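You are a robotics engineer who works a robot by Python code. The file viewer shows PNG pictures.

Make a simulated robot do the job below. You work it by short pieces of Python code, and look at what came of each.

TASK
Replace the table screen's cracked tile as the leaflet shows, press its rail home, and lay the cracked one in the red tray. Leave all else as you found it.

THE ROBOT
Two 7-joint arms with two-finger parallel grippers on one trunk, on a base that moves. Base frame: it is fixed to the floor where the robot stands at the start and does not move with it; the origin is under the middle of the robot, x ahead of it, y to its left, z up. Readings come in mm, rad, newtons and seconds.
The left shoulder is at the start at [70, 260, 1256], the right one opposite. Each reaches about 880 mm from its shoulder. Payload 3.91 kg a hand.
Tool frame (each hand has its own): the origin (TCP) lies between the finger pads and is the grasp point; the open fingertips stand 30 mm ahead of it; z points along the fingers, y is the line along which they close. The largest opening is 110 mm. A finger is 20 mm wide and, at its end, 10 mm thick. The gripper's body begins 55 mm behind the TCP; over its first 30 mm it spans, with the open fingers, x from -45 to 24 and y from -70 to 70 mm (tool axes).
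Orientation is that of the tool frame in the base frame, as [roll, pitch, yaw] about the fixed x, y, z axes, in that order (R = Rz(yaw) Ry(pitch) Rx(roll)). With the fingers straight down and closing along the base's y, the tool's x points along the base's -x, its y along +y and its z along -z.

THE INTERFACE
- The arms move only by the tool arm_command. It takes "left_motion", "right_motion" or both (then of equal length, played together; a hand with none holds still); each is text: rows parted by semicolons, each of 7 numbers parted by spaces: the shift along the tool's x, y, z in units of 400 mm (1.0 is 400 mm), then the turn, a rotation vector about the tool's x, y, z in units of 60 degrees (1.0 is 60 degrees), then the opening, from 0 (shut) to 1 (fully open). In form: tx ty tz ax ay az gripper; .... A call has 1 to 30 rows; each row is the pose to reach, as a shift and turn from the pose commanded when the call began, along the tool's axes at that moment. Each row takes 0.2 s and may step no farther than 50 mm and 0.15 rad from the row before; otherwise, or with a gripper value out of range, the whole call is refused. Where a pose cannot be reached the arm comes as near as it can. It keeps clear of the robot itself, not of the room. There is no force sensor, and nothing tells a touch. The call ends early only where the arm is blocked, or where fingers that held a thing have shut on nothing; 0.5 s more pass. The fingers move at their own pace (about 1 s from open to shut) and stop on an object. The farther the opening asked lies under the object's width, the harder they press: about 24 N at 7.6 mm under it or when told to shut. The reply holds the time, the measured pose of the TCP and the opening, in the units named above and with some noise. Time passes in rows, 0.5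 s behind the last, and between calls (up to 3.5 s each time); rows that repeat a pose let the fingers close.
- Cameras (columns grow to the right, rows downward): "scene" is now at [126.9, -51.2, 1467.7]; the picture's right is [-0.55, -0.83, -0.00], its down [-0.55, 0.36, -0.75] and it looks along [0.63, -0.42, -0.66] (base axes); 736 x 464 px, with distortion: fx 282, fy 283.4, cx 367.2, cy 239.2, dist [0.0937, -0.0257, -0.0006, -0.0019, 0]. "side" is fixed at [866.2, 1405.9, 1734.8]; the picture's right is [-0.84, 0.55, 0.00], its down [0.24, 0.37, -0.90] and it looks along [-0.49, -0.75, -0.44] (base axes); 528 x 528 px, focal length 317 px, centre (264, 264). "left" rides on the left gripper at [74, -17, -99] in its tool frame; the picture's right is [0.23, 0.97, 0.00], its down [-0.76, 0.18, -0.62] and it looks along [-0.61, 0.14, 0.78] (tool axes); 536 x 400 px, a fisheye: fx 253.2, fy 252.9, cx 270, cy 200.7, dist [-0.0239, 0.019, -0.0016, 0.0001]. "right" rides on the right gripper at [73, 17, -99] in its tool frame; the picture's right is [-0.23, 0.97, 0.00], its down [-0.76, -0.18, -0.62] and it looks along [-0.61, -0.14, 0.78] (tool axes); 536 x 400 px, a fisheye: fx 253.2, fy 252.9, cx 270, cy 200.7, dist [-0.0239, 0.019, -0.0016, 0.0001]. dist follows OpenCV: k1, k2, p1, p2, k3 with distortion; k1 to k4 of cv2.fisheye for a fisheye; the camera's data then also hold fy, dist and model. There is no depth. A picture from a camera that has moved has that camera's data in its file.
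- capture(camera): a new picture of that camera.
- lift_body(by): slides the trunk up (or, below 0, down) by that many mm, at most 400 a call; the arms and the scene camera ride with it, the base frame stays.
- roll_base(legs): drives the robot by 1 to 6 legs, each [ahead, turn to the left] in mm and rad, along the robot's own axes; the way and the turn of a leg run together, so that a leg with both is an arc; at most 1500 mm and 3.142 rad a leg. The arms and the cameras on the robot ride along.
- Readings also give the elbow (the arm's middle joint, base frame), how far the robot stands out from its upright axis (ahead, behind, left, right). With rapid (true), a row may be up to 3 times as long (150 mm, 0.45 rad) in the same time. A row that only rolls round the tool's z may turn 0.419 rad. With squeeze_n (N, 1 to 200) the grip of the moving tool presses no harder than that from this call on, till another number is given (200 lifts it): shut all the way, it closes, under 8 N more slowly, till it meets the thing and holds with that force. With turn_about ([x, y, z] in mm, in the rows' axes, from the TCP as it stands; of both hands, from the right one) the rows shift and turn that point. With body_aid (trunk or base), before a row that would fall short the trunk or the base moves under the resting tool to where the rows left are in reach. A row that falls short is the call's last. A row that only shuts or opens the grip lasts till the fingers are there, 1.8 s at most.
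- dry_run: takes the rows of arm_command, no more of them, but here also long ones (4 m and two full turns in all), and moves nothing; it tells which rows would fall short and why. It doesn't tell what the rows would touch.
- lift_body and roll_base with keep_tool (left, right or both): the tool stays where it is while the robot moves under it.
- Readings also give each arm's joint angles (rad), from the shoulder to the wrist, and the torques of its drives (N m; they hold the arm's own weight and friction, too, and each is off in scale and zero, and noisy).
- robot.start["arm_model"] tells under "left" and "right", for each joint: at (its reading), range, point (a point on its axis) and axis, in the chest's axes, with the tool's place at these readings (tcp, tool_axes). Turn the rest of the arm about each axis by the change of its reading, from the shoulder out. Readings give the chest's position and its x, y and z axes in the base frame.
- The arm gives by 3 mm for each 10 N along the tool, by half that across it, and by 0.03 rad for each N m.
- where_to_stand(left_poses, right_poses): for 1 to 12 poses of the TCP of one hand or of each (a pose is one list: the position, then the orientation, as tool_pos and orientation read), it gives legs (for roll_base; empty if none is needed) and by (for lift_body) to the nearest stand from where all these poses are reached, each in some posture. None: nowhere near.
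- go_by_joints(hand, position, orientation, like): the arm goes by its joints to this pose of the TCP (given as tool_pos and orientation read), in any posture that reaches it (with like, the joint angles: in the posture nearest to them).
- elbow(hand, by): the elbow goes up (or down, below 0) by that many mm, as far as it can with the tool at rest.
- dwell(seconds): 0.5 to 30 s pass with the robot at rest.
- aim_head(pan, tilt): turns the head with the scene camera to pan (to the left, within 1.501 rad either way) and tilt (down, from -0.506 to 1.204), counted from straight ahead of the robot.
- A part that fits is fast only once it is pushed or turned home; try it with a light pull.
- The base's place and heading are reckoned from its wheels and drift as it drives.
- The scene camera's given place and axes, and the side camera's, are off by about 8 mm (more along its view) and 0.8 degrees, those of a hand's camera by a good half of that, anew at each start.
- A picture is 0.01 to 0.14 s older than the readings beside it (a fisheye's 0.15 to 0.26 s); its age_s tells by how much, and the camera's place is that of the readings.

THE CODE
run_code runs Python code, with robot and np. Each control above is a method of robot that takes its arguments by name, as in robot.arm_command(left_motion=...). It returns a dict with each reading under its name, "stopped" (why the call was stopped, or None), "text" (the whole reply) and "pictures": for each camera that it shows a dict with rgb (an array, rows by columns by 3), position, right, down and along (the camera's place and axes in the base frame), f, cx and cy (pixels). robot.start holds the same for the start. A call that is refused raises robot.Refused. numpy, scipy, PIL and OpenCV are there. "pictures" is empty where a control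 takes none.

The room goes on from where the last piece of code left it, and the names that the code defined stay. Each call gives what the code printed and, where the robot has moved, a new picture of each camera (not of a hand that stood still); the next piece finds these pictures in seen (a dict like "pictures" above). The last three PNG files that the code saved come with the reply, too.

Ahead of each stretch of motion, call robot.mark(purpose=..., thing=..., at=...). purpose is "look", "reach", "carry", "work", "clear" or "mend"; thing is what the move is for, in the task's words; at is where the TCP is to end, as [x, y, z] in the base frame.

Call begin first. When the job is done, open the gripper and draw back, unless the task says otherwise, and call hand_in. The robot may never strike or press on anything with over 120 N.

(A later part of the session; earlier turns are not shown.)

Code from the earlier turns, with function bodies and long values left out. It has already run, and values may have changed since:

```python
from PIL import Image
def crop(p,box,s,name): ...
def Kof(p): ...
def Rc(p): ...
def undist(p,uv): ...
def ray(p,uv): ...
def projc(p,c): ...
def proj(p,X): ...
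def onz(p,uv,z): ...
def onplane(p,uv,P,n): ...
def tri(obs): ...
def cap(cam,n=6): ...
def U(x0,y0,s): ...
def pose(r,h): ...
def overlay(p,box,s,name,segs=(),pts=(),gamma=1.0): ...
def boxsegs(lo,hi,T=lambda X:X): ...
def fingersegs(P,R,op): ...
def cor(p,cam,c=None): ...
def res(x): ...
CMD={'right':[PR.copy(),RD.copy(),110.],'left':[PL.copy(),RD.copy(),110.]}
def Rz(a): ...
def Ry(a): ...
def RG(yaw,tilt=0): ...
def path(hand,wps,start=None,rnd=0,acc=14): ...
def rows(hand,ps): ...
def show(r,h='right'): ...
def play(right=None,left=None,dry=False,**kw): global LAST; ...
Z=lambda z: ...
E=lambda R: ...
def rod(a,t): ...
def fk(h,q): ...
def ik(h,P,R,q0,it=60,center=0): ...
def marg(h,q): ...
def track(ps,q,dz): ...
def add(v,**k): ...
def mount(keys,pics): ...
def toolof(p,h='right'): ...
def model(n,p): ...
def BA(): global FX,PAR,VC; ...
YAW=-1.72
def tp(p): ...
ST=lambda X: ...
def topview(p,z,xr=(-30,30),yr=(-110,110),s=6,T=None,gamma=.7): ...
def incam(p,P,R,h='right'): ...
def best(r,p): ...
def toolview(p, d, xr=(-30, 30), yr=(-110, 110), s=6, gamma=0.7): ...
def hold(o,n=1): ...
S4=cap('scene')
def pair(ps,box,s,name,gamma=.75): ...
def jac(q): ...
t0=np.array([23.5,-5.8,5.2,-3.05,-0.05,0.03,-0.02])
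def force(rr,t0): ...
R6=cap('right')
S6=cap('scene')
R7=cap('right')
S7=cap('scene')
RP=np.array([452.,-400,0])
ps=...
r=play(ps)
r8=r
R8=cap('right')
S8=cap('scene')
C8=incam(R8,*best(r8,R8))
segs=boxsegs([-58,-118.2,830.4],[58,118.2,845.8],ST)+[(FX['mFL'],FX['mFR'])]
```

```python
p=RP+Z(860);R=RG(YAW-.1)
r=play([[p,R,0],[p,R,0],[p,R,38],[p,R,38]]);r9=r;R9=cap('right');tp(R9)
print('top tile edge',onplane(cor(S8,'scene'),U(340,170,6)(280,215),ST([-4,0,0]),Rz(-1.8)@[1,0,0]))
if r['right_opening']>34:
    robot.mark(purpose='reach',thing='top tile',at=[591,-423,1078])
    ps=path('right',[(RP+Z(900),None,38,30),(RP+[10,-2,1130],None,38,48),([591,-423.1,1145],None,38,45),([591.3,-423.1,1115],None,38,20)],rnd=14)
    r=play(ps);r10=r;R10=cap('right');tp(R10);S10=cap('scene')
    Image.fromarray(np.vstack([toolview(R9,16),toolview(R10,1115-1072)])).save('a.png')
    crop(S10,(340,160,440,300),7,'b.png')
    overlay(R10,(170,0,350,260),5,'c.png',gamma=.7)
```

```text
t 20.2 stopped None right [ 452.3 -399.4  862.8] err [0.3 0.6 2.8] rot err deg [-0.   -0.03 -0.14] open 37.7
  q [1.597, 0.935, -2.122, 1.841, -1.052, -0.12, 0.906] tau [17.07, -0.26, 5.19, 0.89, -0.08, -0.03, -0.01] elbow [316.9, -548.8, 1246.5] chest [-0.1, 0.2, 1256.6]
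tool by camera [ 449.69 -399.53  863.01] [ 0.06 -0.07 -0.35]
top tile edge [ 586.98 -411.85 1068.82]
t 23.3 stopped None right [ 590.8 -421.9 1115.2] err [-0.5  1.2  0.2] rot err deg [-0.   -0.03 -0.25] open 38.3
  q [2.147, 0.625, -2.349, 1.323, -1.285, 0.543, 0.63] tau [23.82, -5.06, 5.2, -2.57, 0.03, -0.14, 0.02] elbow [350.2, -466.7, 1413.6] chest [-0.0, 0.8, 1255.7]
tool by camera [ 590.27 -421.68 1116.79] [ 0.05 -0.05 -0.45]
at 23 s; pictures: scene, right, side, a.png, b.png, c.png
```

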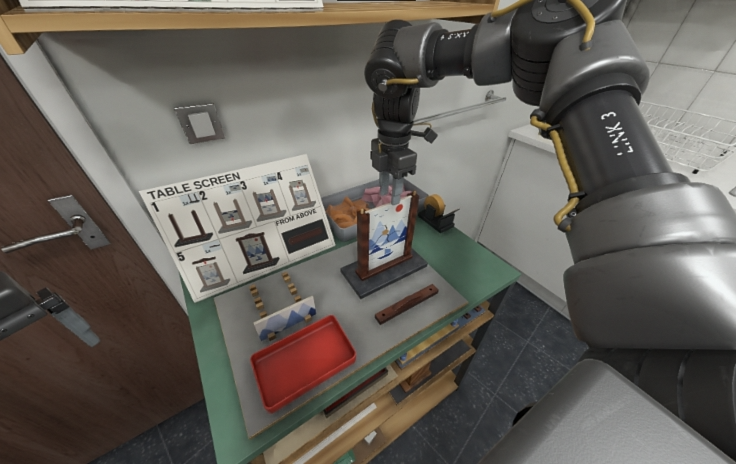

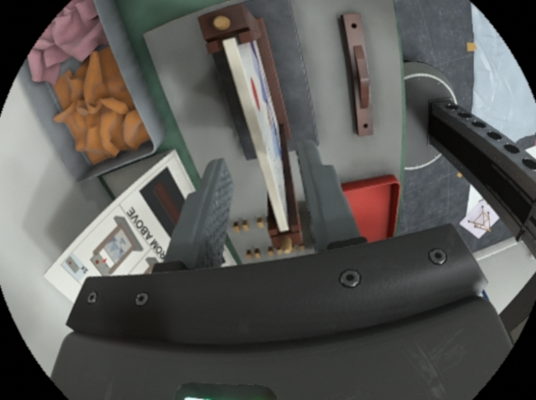

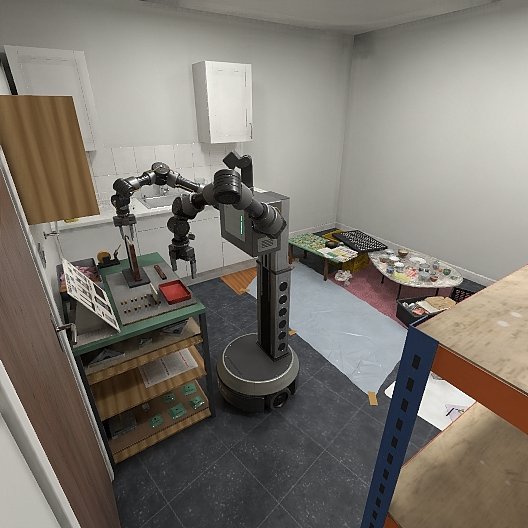

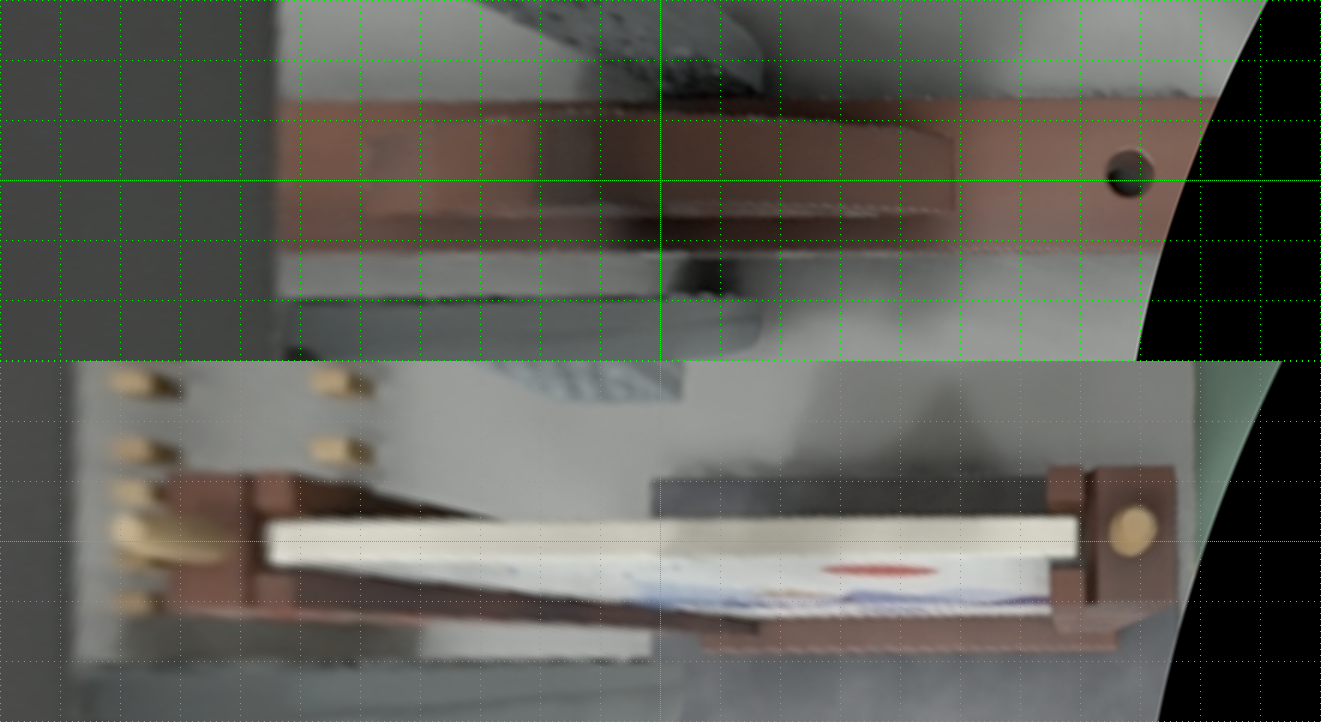

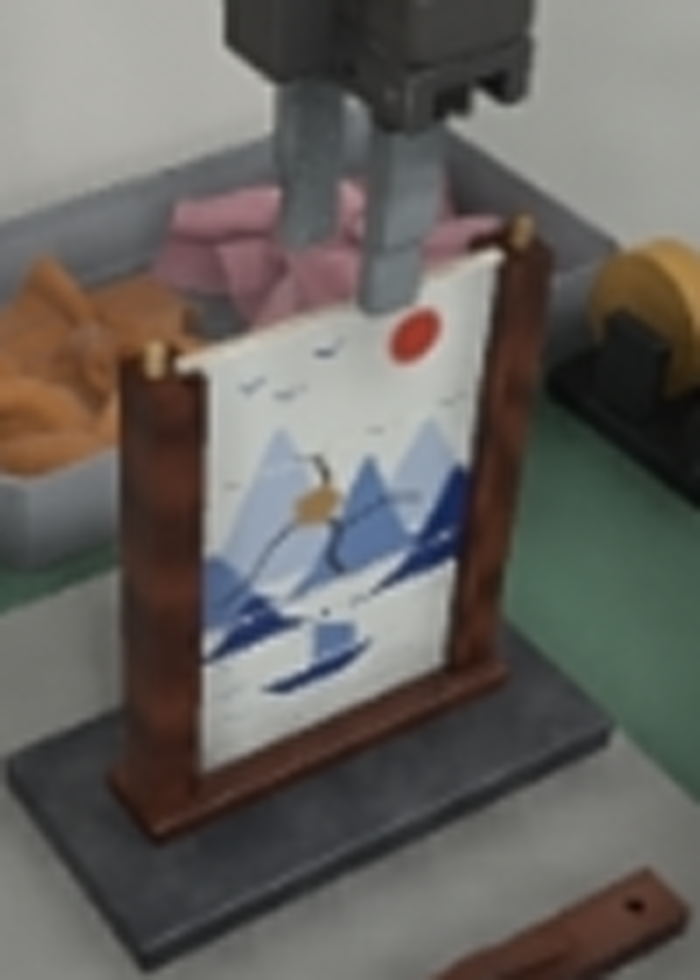

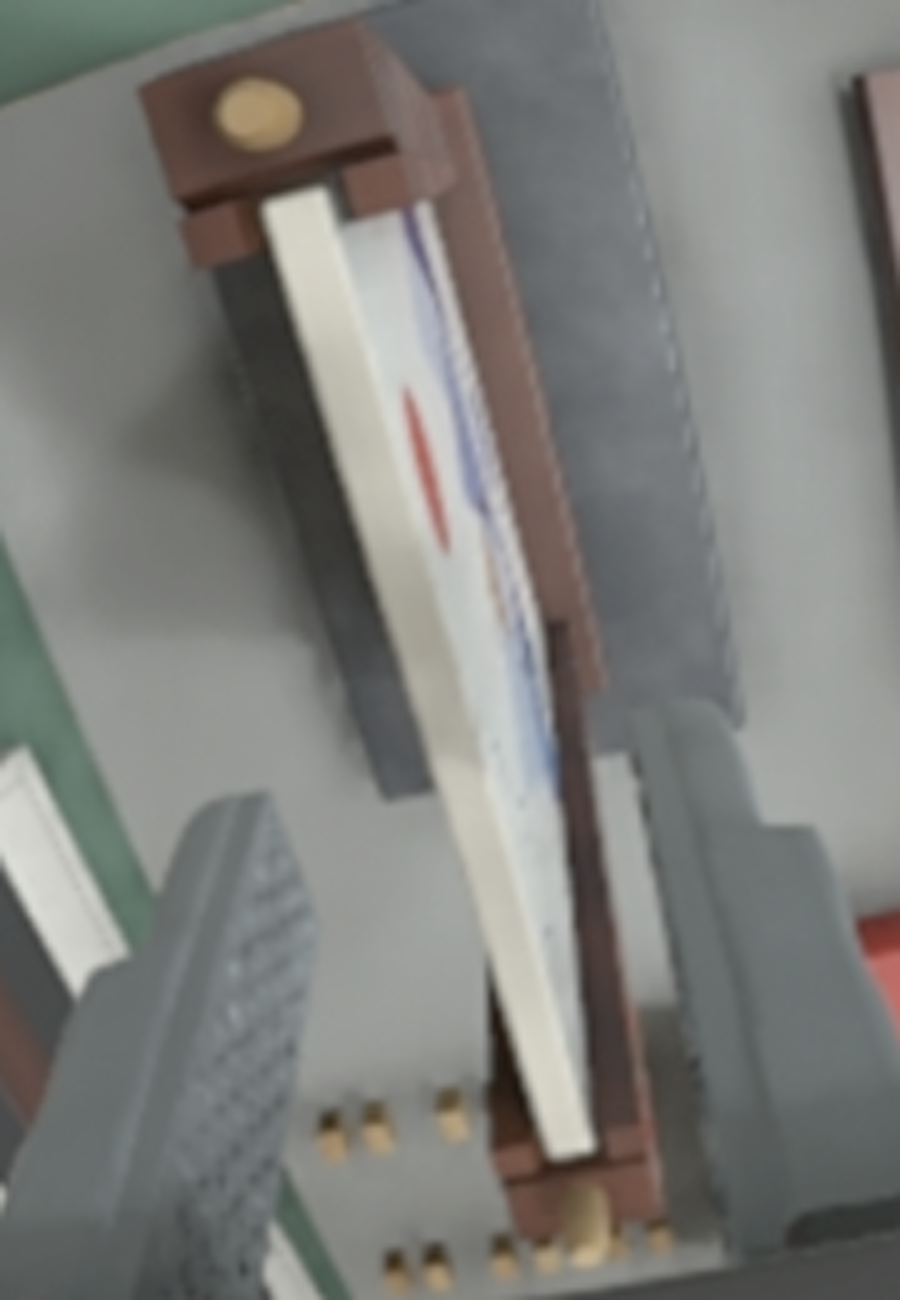

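```python
YAW=-1.6
r=play(path('right',[([591.6,-423,1077],RG(YAW),20,16)]));r11=r;R11=cap('right');tp(R11)
Image.fromarray(np.vstack([toolview(R10,47,xr=(-20,20),yr=(-95,95),s=8),toolview(R11,9,xr=(-20,20),yr=(-95,95),s=8)])).save('a.png')
```

```text
t 24.6 stopped None right [ 590.3 -423.6 1076.9] err [-1.3 -0.6 -0.1] rot err deg [-0.11  0.04  0.04] open 20.4
  q [2.077, 0.649, -2.332, 1.346, -1.234, 0.483, 0.653] tau [23.41, -5.13, 5.76, -3.09, 0.11, -0.04, -0.03] elbow [358.5, -471.7, 1390.5] chest [-0.0, 0.5, 1255.7]
tool by camera [ 591.96 -421.88 1078.97] [ 0.11 -0.01  0.01]
at 25 s; pictures: scene, right, side, a.png
```

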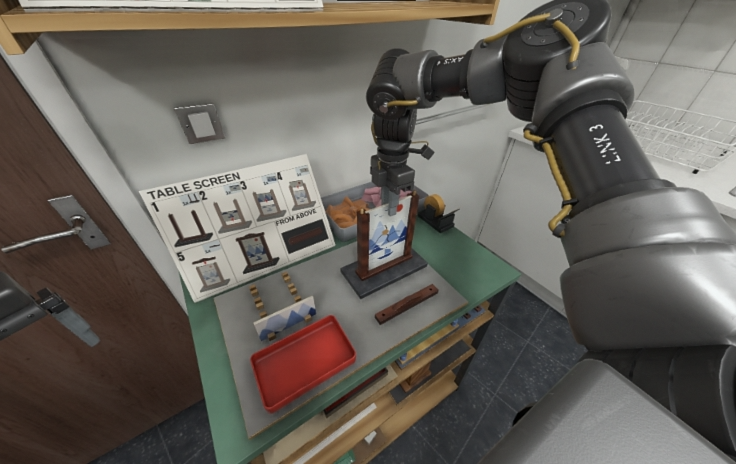

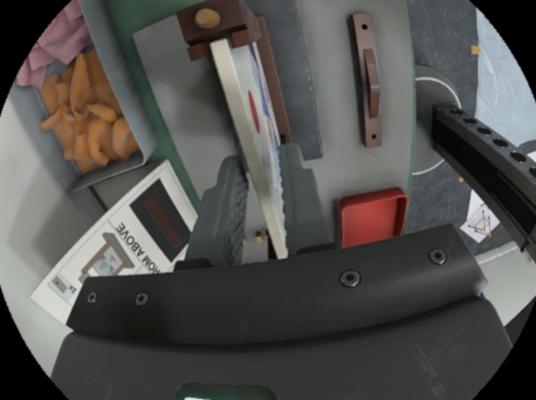

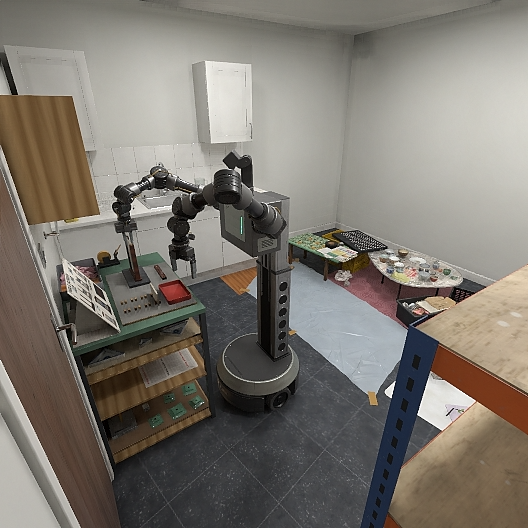

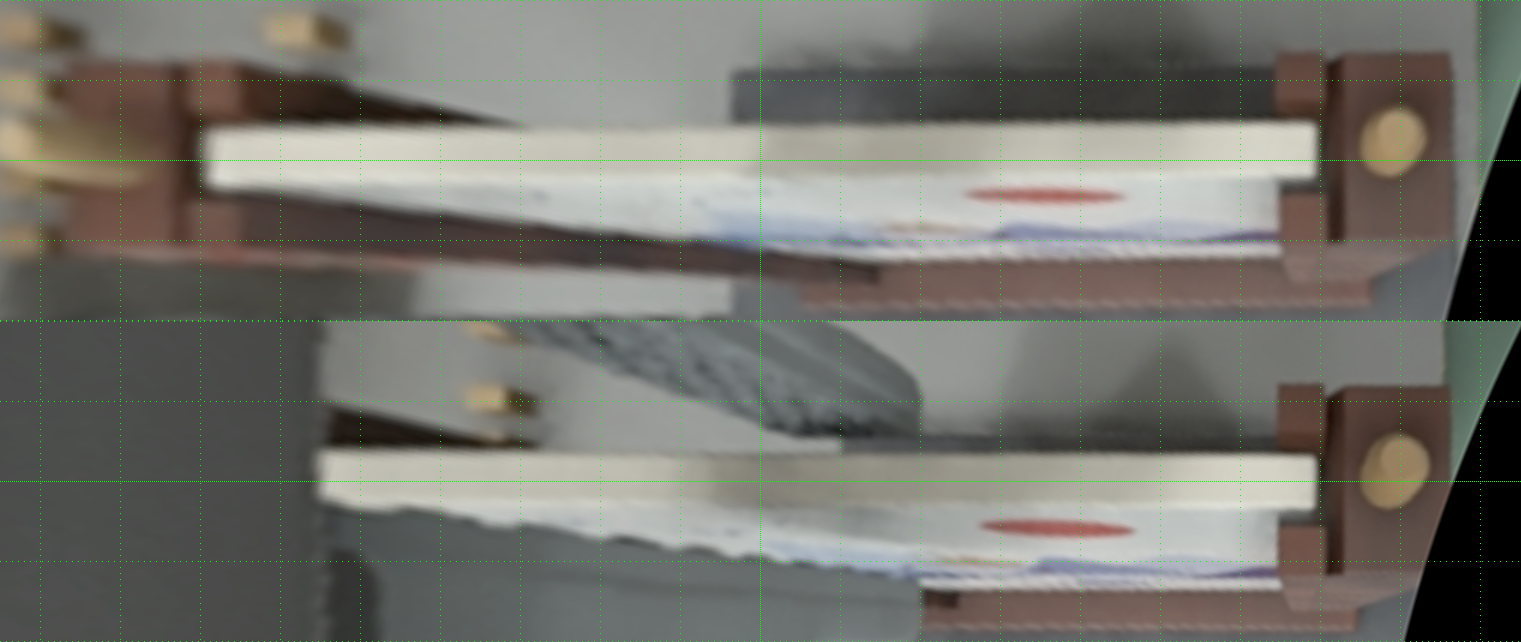

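```python
YAW=-1.8
p=CMD['right'][0];R=RG(YAW-.1)
r=play([[p,R,0]]*4);r12=r;R12=cap('right');tp(R12)
robot.mark(purpose='carry',thing='top tile',at=[614,-115,910])
r=play(path('right',[([591.0,-423,1090],RG(YAW),0,8),([591.0,-423,1132],None,0,14)]));r13=r;R13=cap('right');tp(R13);S13=cap('scene')
tv=lambda p,d:toolview(p,d,xr=(-20,20),yr=(-95,95),s=8)
Image.fromarray(np.vstack([tv(R12,9),tv(R13,9),tv(R13,64)])).save('a.png')
pair([S10,S13],(340,150,440,300),7,'b.png')
```

```text
t 25.5 stopped None right [ 591.  -422.9 1075.8] err [-0.6  0.1 -1.2] rot err deg [ 0.    0.09 -0.12] open 6.4
  q [2.075, 0.651, -2.328, 1.349, -1.234, 0.478, 0.661] tau [22.93, -5.29, 5.63, -2.24, -0.33, 0.25, 0.06] elbow [357.9, -472.4, 1389.0] chest [0.4, 0.4, 1255.7]
tool by camera [ 589.9  -422.48 1077.39] [ 0.1  -0.13 -0.04]
t 27.2 stopped None right [ 591.1 -422.9 1131.6] err [ 0.1  0.1 -0.4] rot err deg [ 0.05 -0.15  0.07] open 6.4
  q [2.164, 0.618, -2.334, 1.297, -1.33, 0.559, 0.593] tau [24.71, -4.98, 5.89, -3.24, -0.15, 0.01, 0.07] elbow [347.0, -460.1, 1417.9] chest [0.2, 0.5, 1255.7]
tool by camera [ 590.01 -422.33 1133.56] [ 0.07 -0.14 -0.04]
at 27 s; pictures: scene, right, side, a.png, b.png
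```

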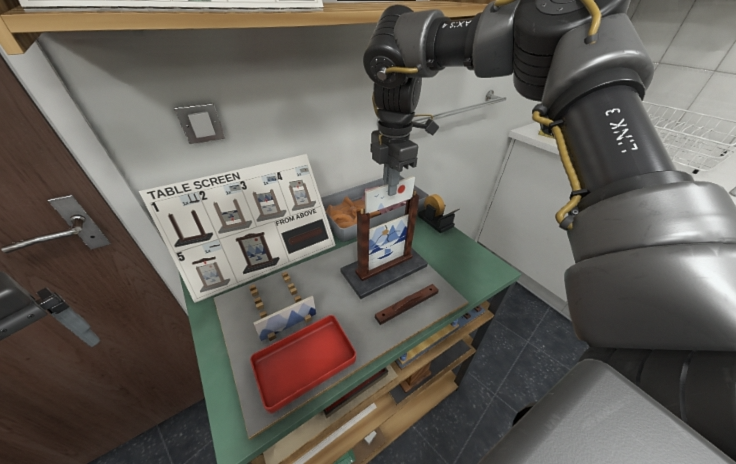

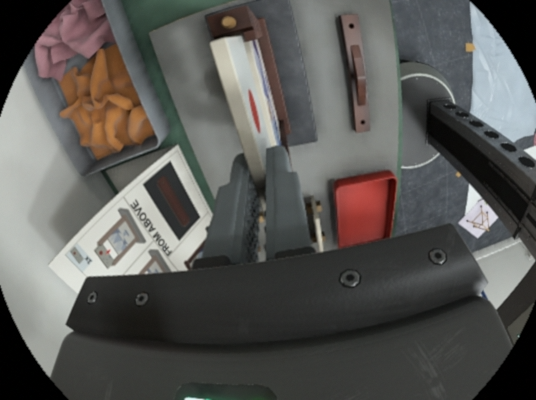

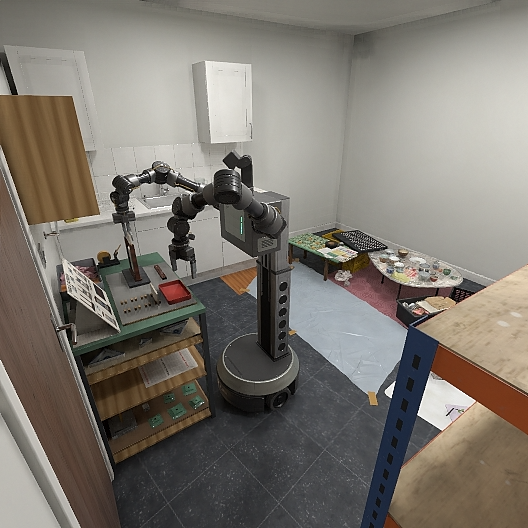

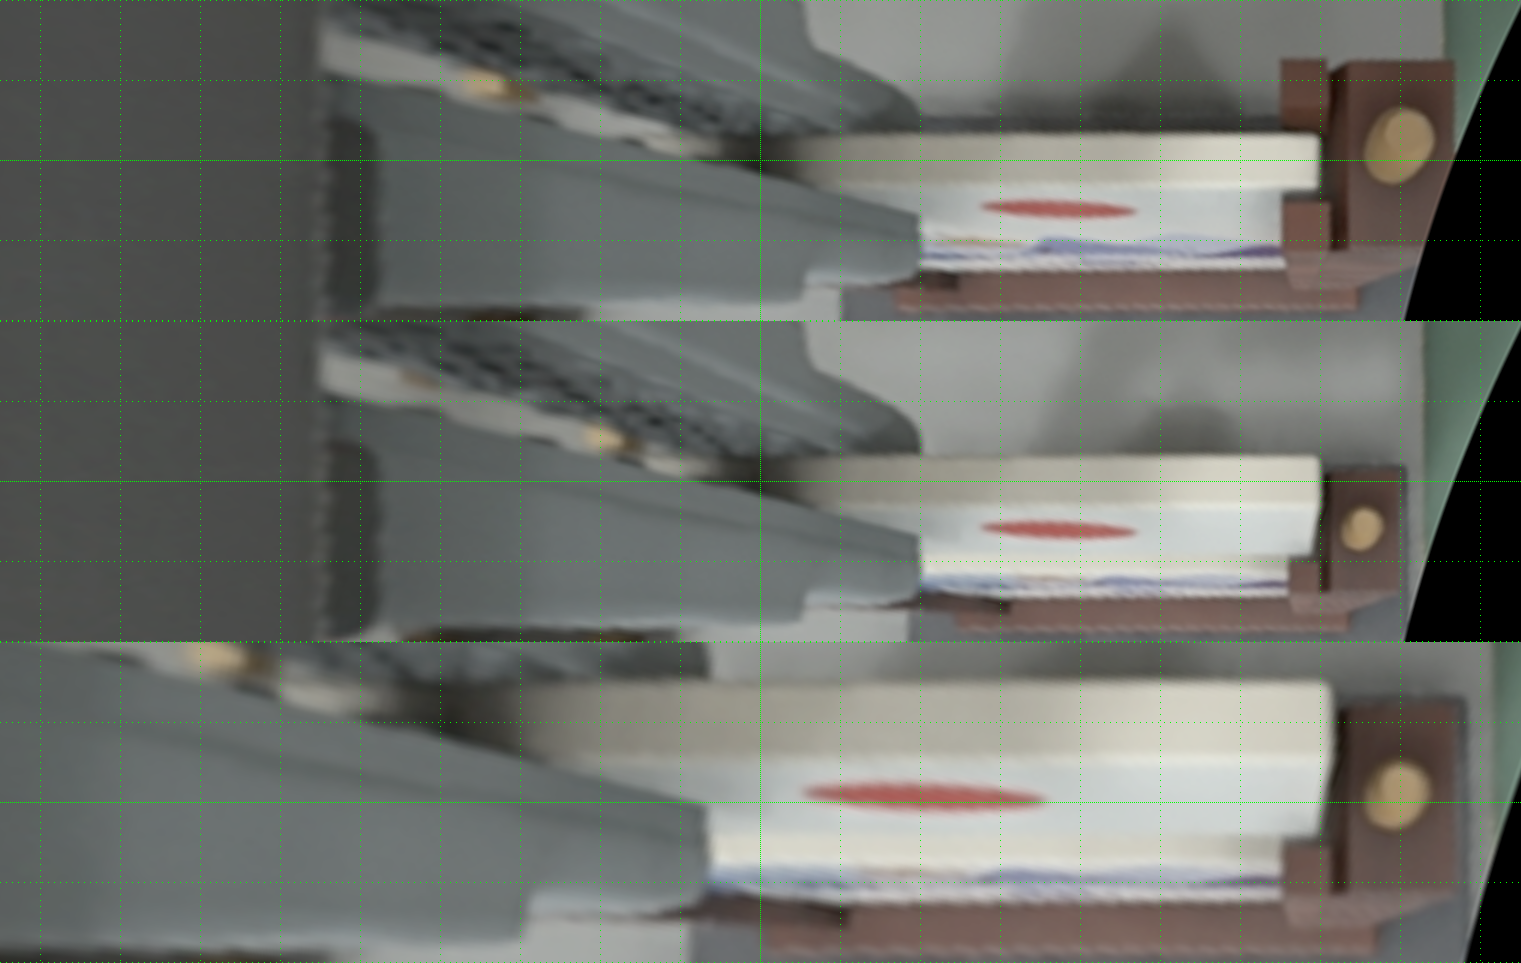

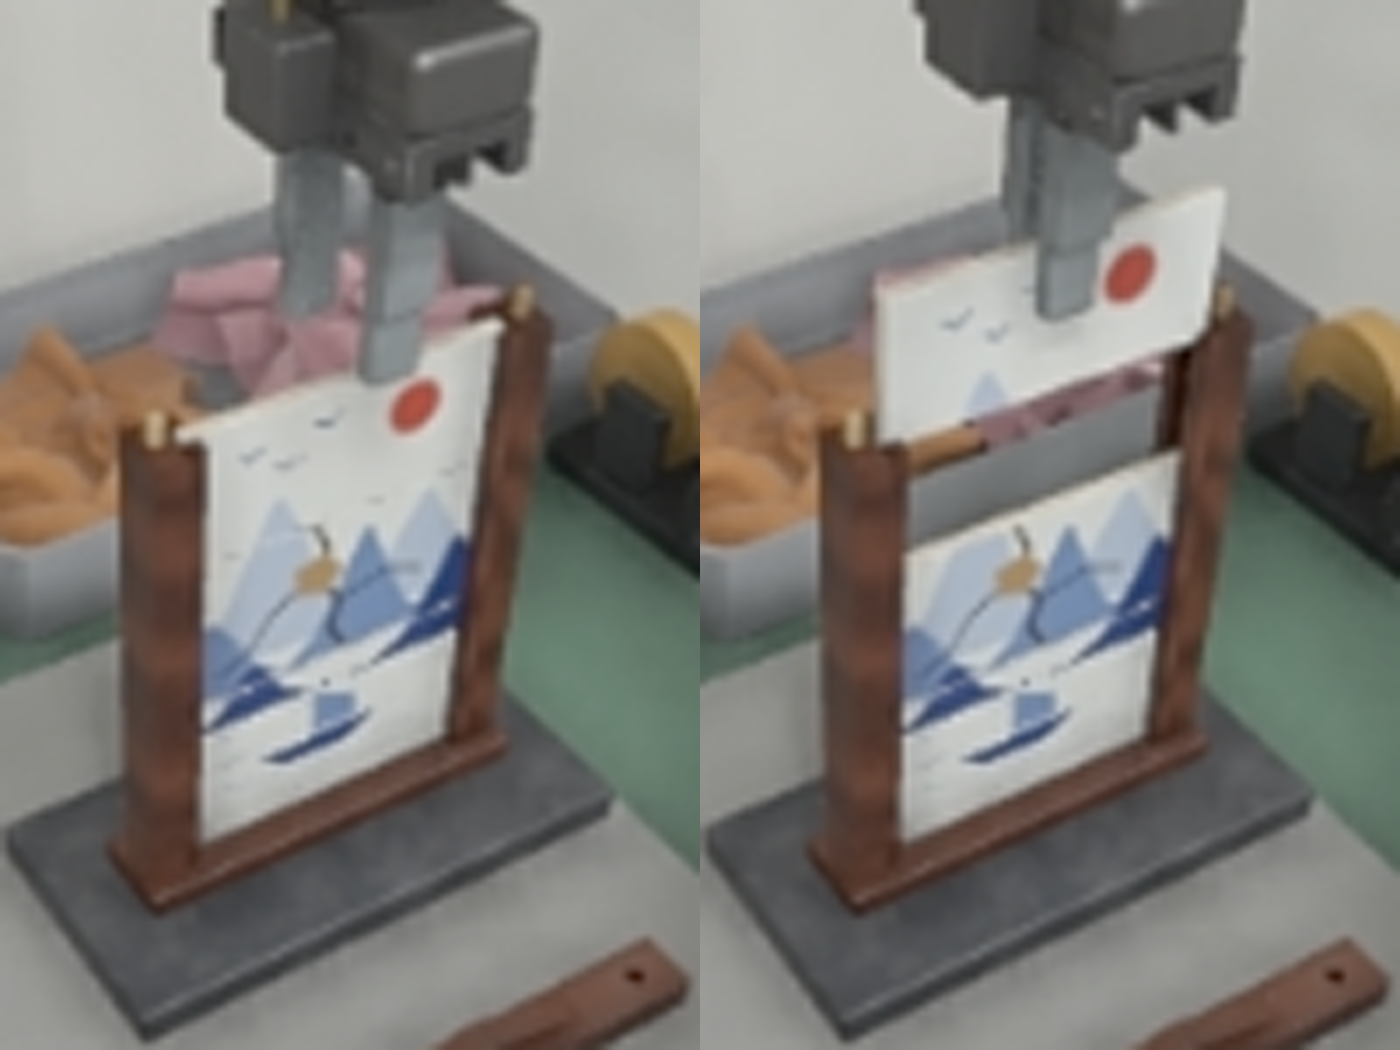

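```python
KT=lambda X:np.array([PAR['kx'],PAR['ky'],0])+Rz(PAR['kyaw'])@np.array(X,float)
K2=KT([49.77,0,0]);K1=KT([0,0,0]);print(K1,K2)
ps=path('right',[([591,-423,1150],None,0,14),([591,-423,1180],None,0,25),([598,-255,1174],None,0,45),(K2+[0,-25,1090],None,0,48),(K2+Z(1020),None,0,48),(K2+Z(932),None,0,40)],rnd=7)
play(ps,dry=True)
```

```text
[ 564.44 -113.34    0.  ] [ 614.18 -114.88    0.  ]
16 rows: every row is in reach
at 27 s; pictures: scene, side
```

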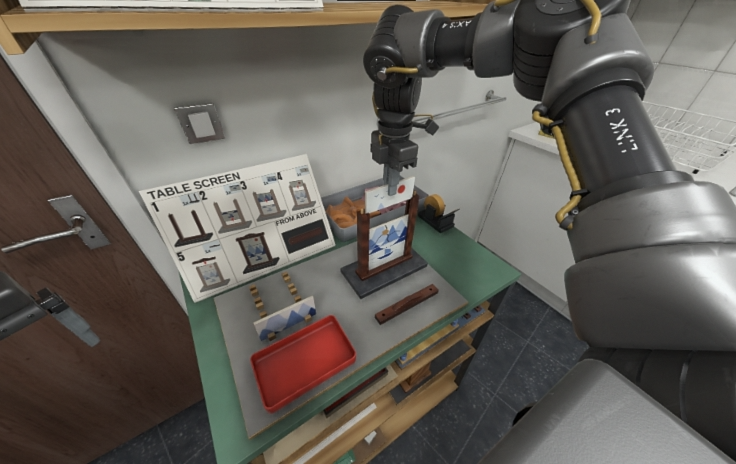

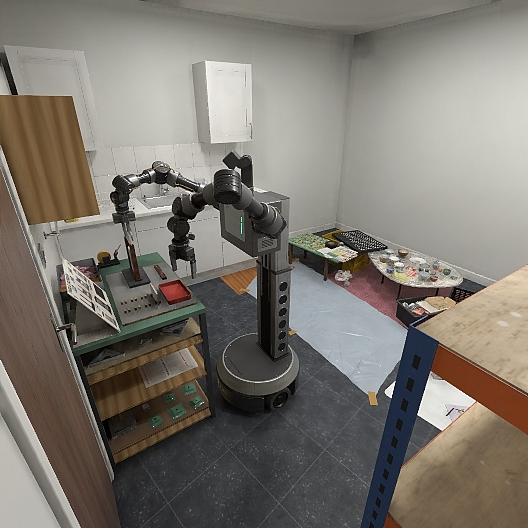

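```python
ps=path('right',[([591,-423,1150],None,0,14),([591,-423,1180],None,0,16),([591,-410,1185],None,0,12),([598,-250,1176],None,0,45),(K2+[0,-25,1090],None,0,48),(K2+Z(1020),None,0,48),(K2+Z(932),None,0,40)],rnd=5)
print(np.array([p[0] for p in ps]))
r=play(ps);r14=r;R14=cap('right');tp(R14);S14=cap('scene');L14=cap('left')
tw=lambda p,d:toolview(p,d,xr=(-70,30),yr=(-95,95),s=7)
Image.fromarray(tw(R14,932.7-844.5)).save('a.png')
crop(L14,(20,0,170,150),6,'b.png')
crop(S14,(230,220,350,360),7,'c.png')
```

```text
[[ 591.   -423.   1140.21]
 [ 591.   -423.   1153.95]
 [ 591.   -422.99 1169.21]
 [ 591.   -419.5  1180.55]
 [ 591.1  -409.4  1184.27]
 [ 591.83 -391.06 1183.93]
 [ 593.19 -359.9  1182.18]
 [ 595.02 -318.18 1179.84]
 [ 596.89 -275.36 1177.43]
 [ 600.11 -235.62 1164.77]
 [ 605.38 -199.77 1136.77]
 [ 610.65 -163.91 1108.77]
 [ 614.18 -134.8  1075.78]
 [ 614.18 -119.54 1033.04]
 [ 614.18 -114.88  994.92]
 [ 614.18 -114.88  961.31]
 [ 614.18 -114.88  940.28]
 [ 614.18 -114.88  932.  ]]
t 31.3 stopped None right [ 615.7 -115.7  930.2] err [ 1.52 -0.82 -1.8 ] rot err deg [ 0.06 -0.04  0.01] open 6.4
  q [1.696, 0.084, -2.136, 1.18, -1.094, 0.319, 1.171] tau [28.06, 0.12, 5.06, -1.99, 0.09, 0.05, -0.08] elbow [450.5, -265.3, 1284.6] chest [0.6, 1.2, 1255.9]
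tool by camera [ 612.05 -115.27  932.66] [ 0.01 -0.09 -0.14]
at 31 s; pictures: scene, right, side, a.png, b.png, c.png
```

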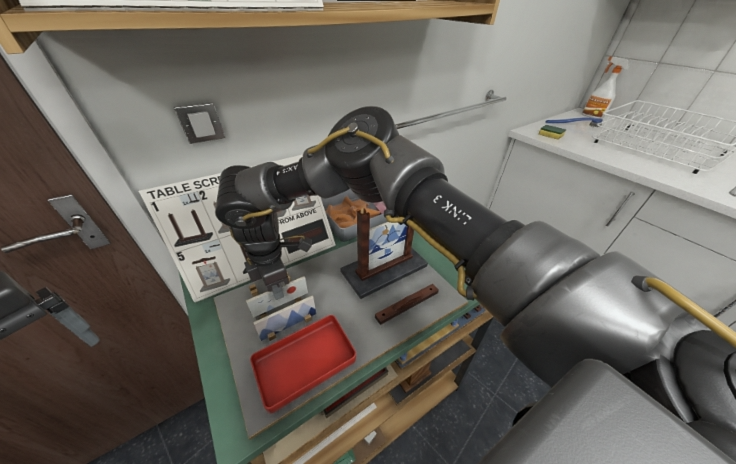

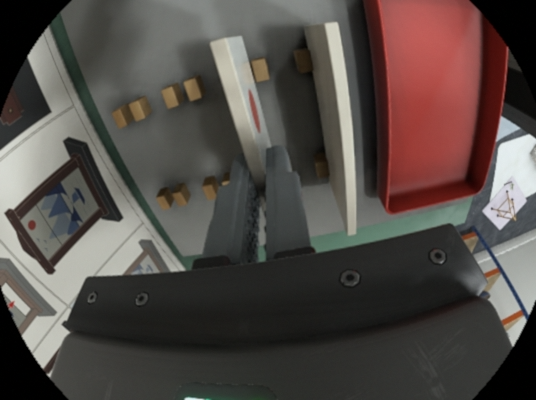

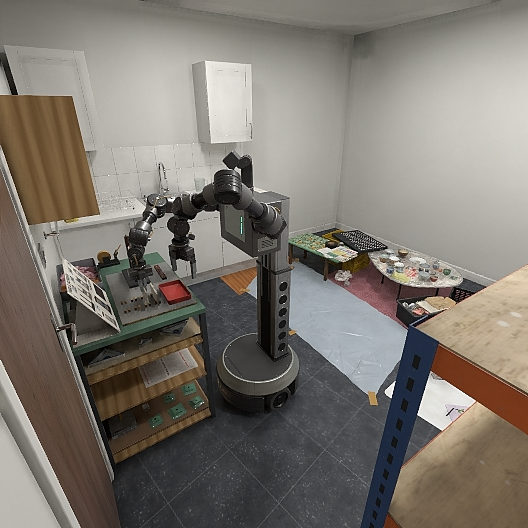

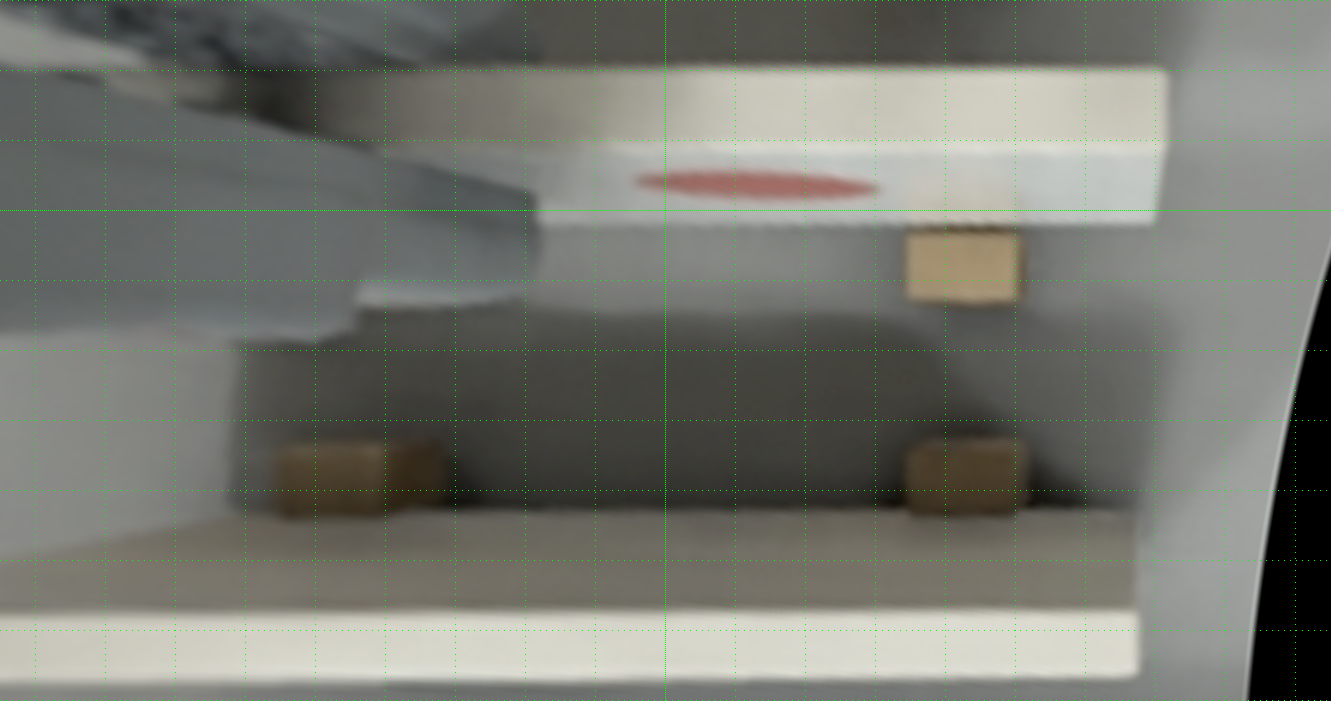

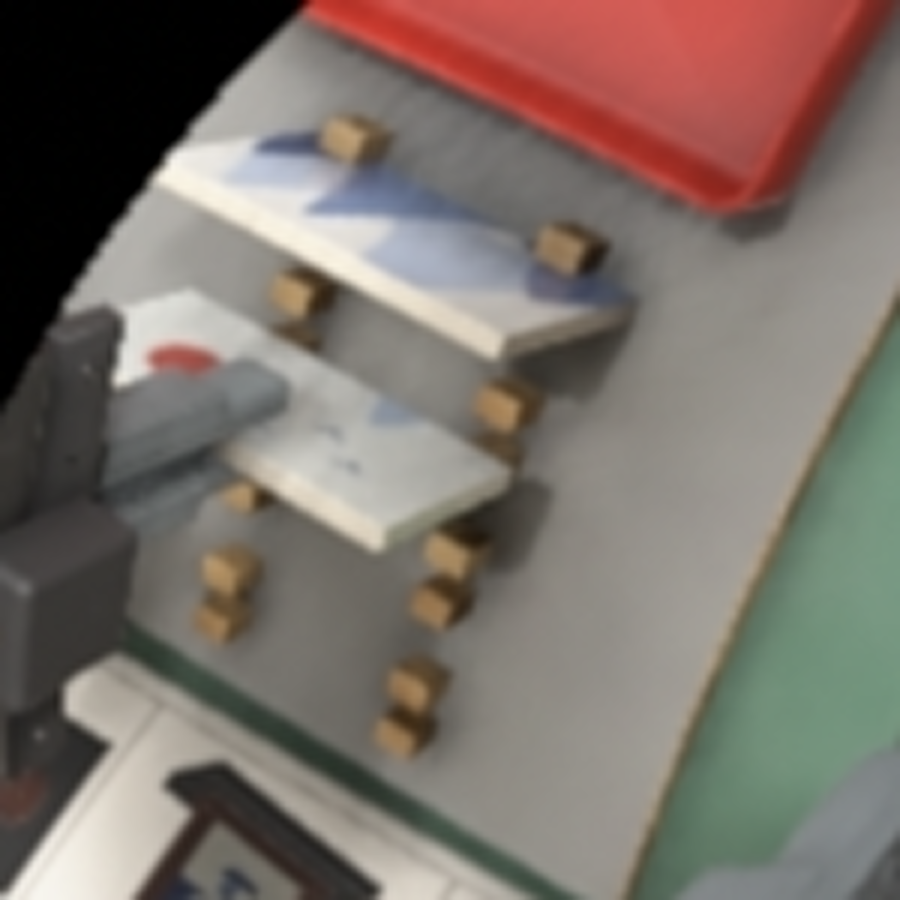

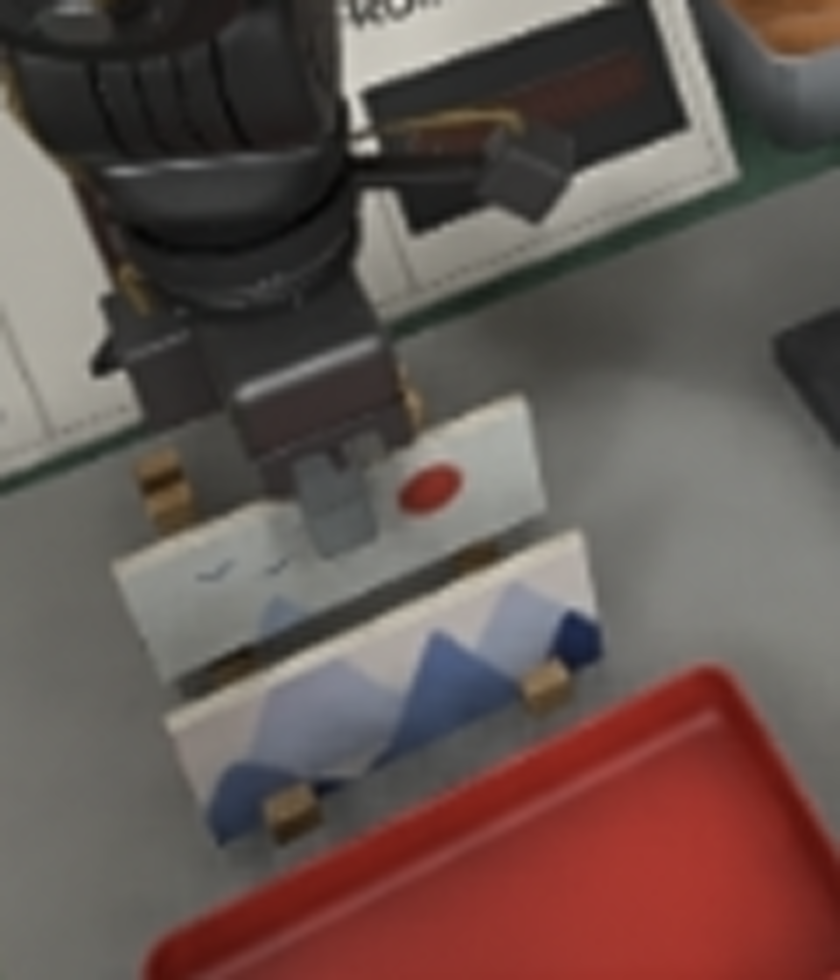

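```python
S2P=K2+[1.5,1.5,0]
r=play(path('right',[(S2P+Z(927),RG(YAW+.15),0,4),(S2P+Z(921.5),None,0,3)]));r15=r;R15=cap('right');tp(R15)
tw=lambda p,d:toolview(p,d,xr=(-60,70),yr=(-95,95),s=6)
Image.fromarray(tw(R15,921.5-844.5)).save('a.png')
Image.fromarray(np.vstack([toolview(R14,31,xr=(-70,-30),yr=(-95,95),s=8),tv(R15,9)])).save('b.png')
```

```text
t 32.8 stopped None right [ 615.5 -113.1  920.5] err [-0.18  0.28 -1.  ] rot err deg [ 0.06 -0.04 -0.14] open 6.4
  q [1.676, 0.073, -2.142, 1.155, -1.086, 0.314, 1.164] tau [28.09, 0.14, 5.24, -1.65, 0.01, -0.13, 0.03] elbow [449.6, -262.8, 1276.7] chest [0.7, 1.2, 1255.9]
tool by camera [ 613.56 -112.81  922.49] [-0.02 -0.01 -0.09]
at 33 s; pictures: scene, right, side, a.png, b.png
```

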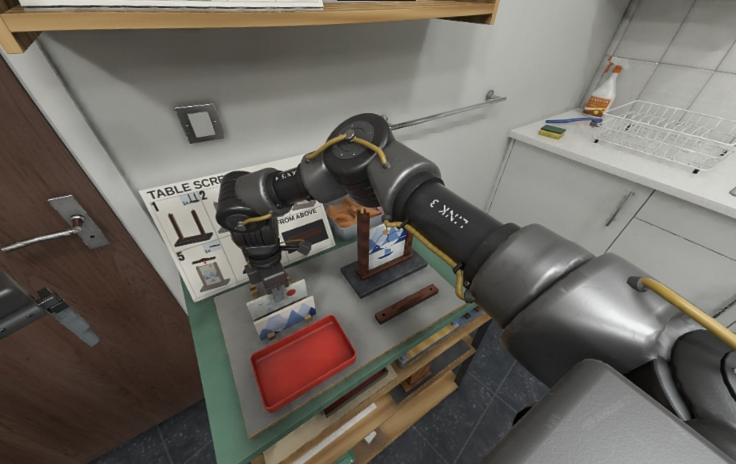

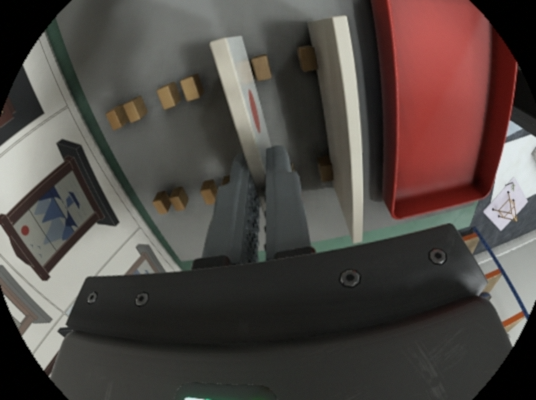

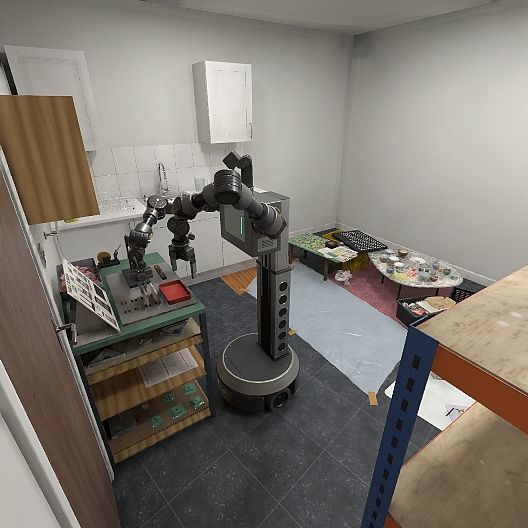

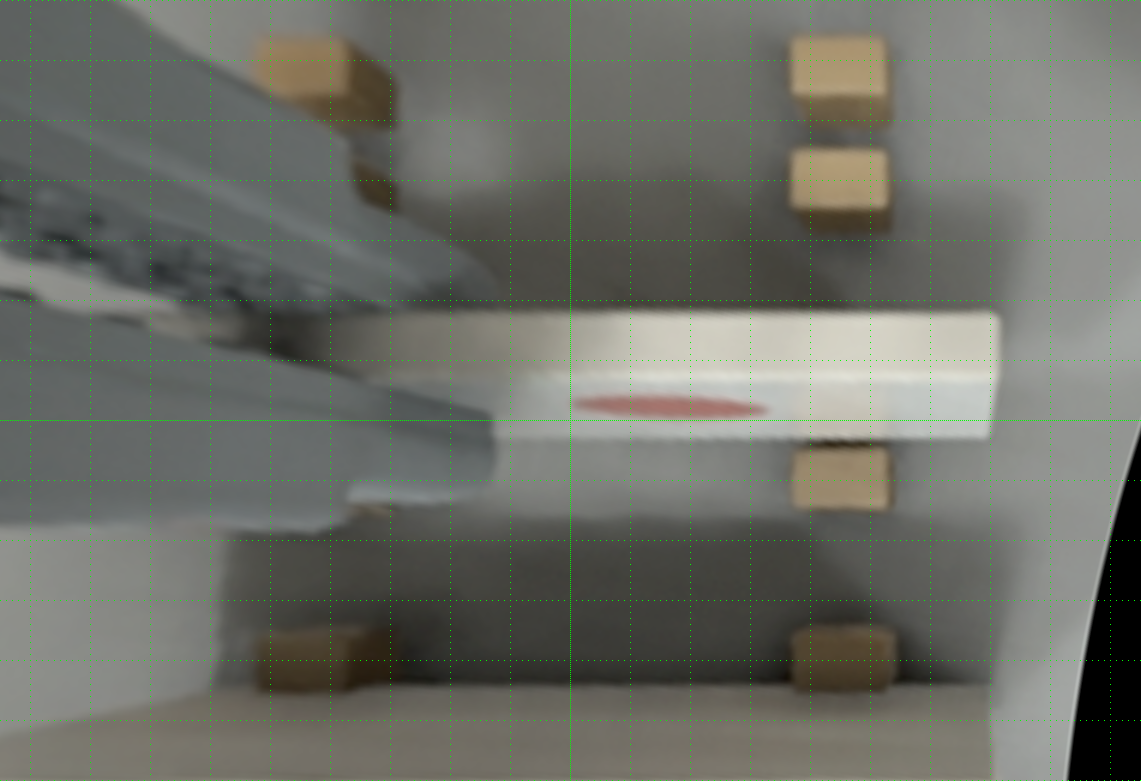

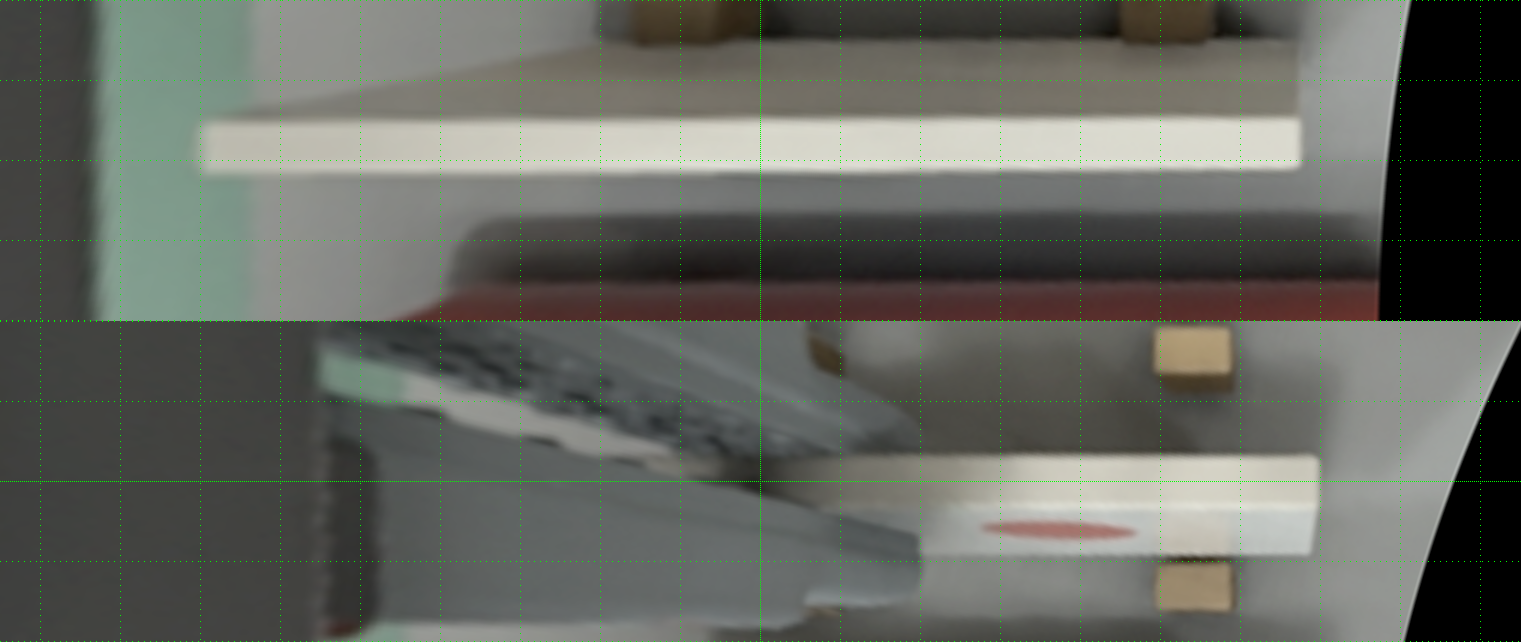

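```python
r=play(path('right',[(S2P+Z(908),None,0,5)]));r16=r;R16=cap('right');tp(R16);f=force(r,np.array(r15['right_joint torques']))
if f[2]>-15:
    robot.mark(purpose='clear',thing='top tile',at=(S2P+Z(960)).tolist())
    r=play(hold(22,2));r17=r;R17=cap('right');tp(R17)
    Image.fromarray(np.vstack([tv(R15,9),tv(R16,9),tv(R17,9)])).save('a.png')
    crop(cap('left'),(20,0,170,150),6,'b.png')
```

```text
t 33.8 stopped None right [ 618.1 -114.   908.4] err [ 2.42 -0.62  0.4 ] rot err deg [ 0.06  0.03 -0.14] open 6.4
  q [1.649, 0.065, -2.15, 1.127, -1.072, 0.307, 1.152] tau [28.61, 0.5, 5.24, -2.21, 0.08, -0.1, -0.02] elbow [446.8, -258.6, 1265.7] chest [0.8, 1.1, 1255.9]
tool by camera [ 616.13 -113.68  907.95] [-0.07 -0.06 -0.08]
force by hand [0.3  0.03 0.97]
t 34.6 stopped None right [ 615.6 -112.9  907.7] err [-0.08  0.48 -0.3 ] rot err deg [ 0.06  0.03 -0.14] open 22.5
  q [1.648, 0.065, -2.15, 1.129, -1.072, 0.307, 1.154] tau [28.25, -1.2, 4.62, -1.59, 0.05, -0.02, 0.0] elbow [446.6, -259.1, 1268.9] chest [0.6, 1.2, 1255.9]
tool by camera [ 615.99 -112.99  908.95] [-0.   -0.11 -0.15]
at 35 s; pictures: scene, right, side, a.png, b.png
```

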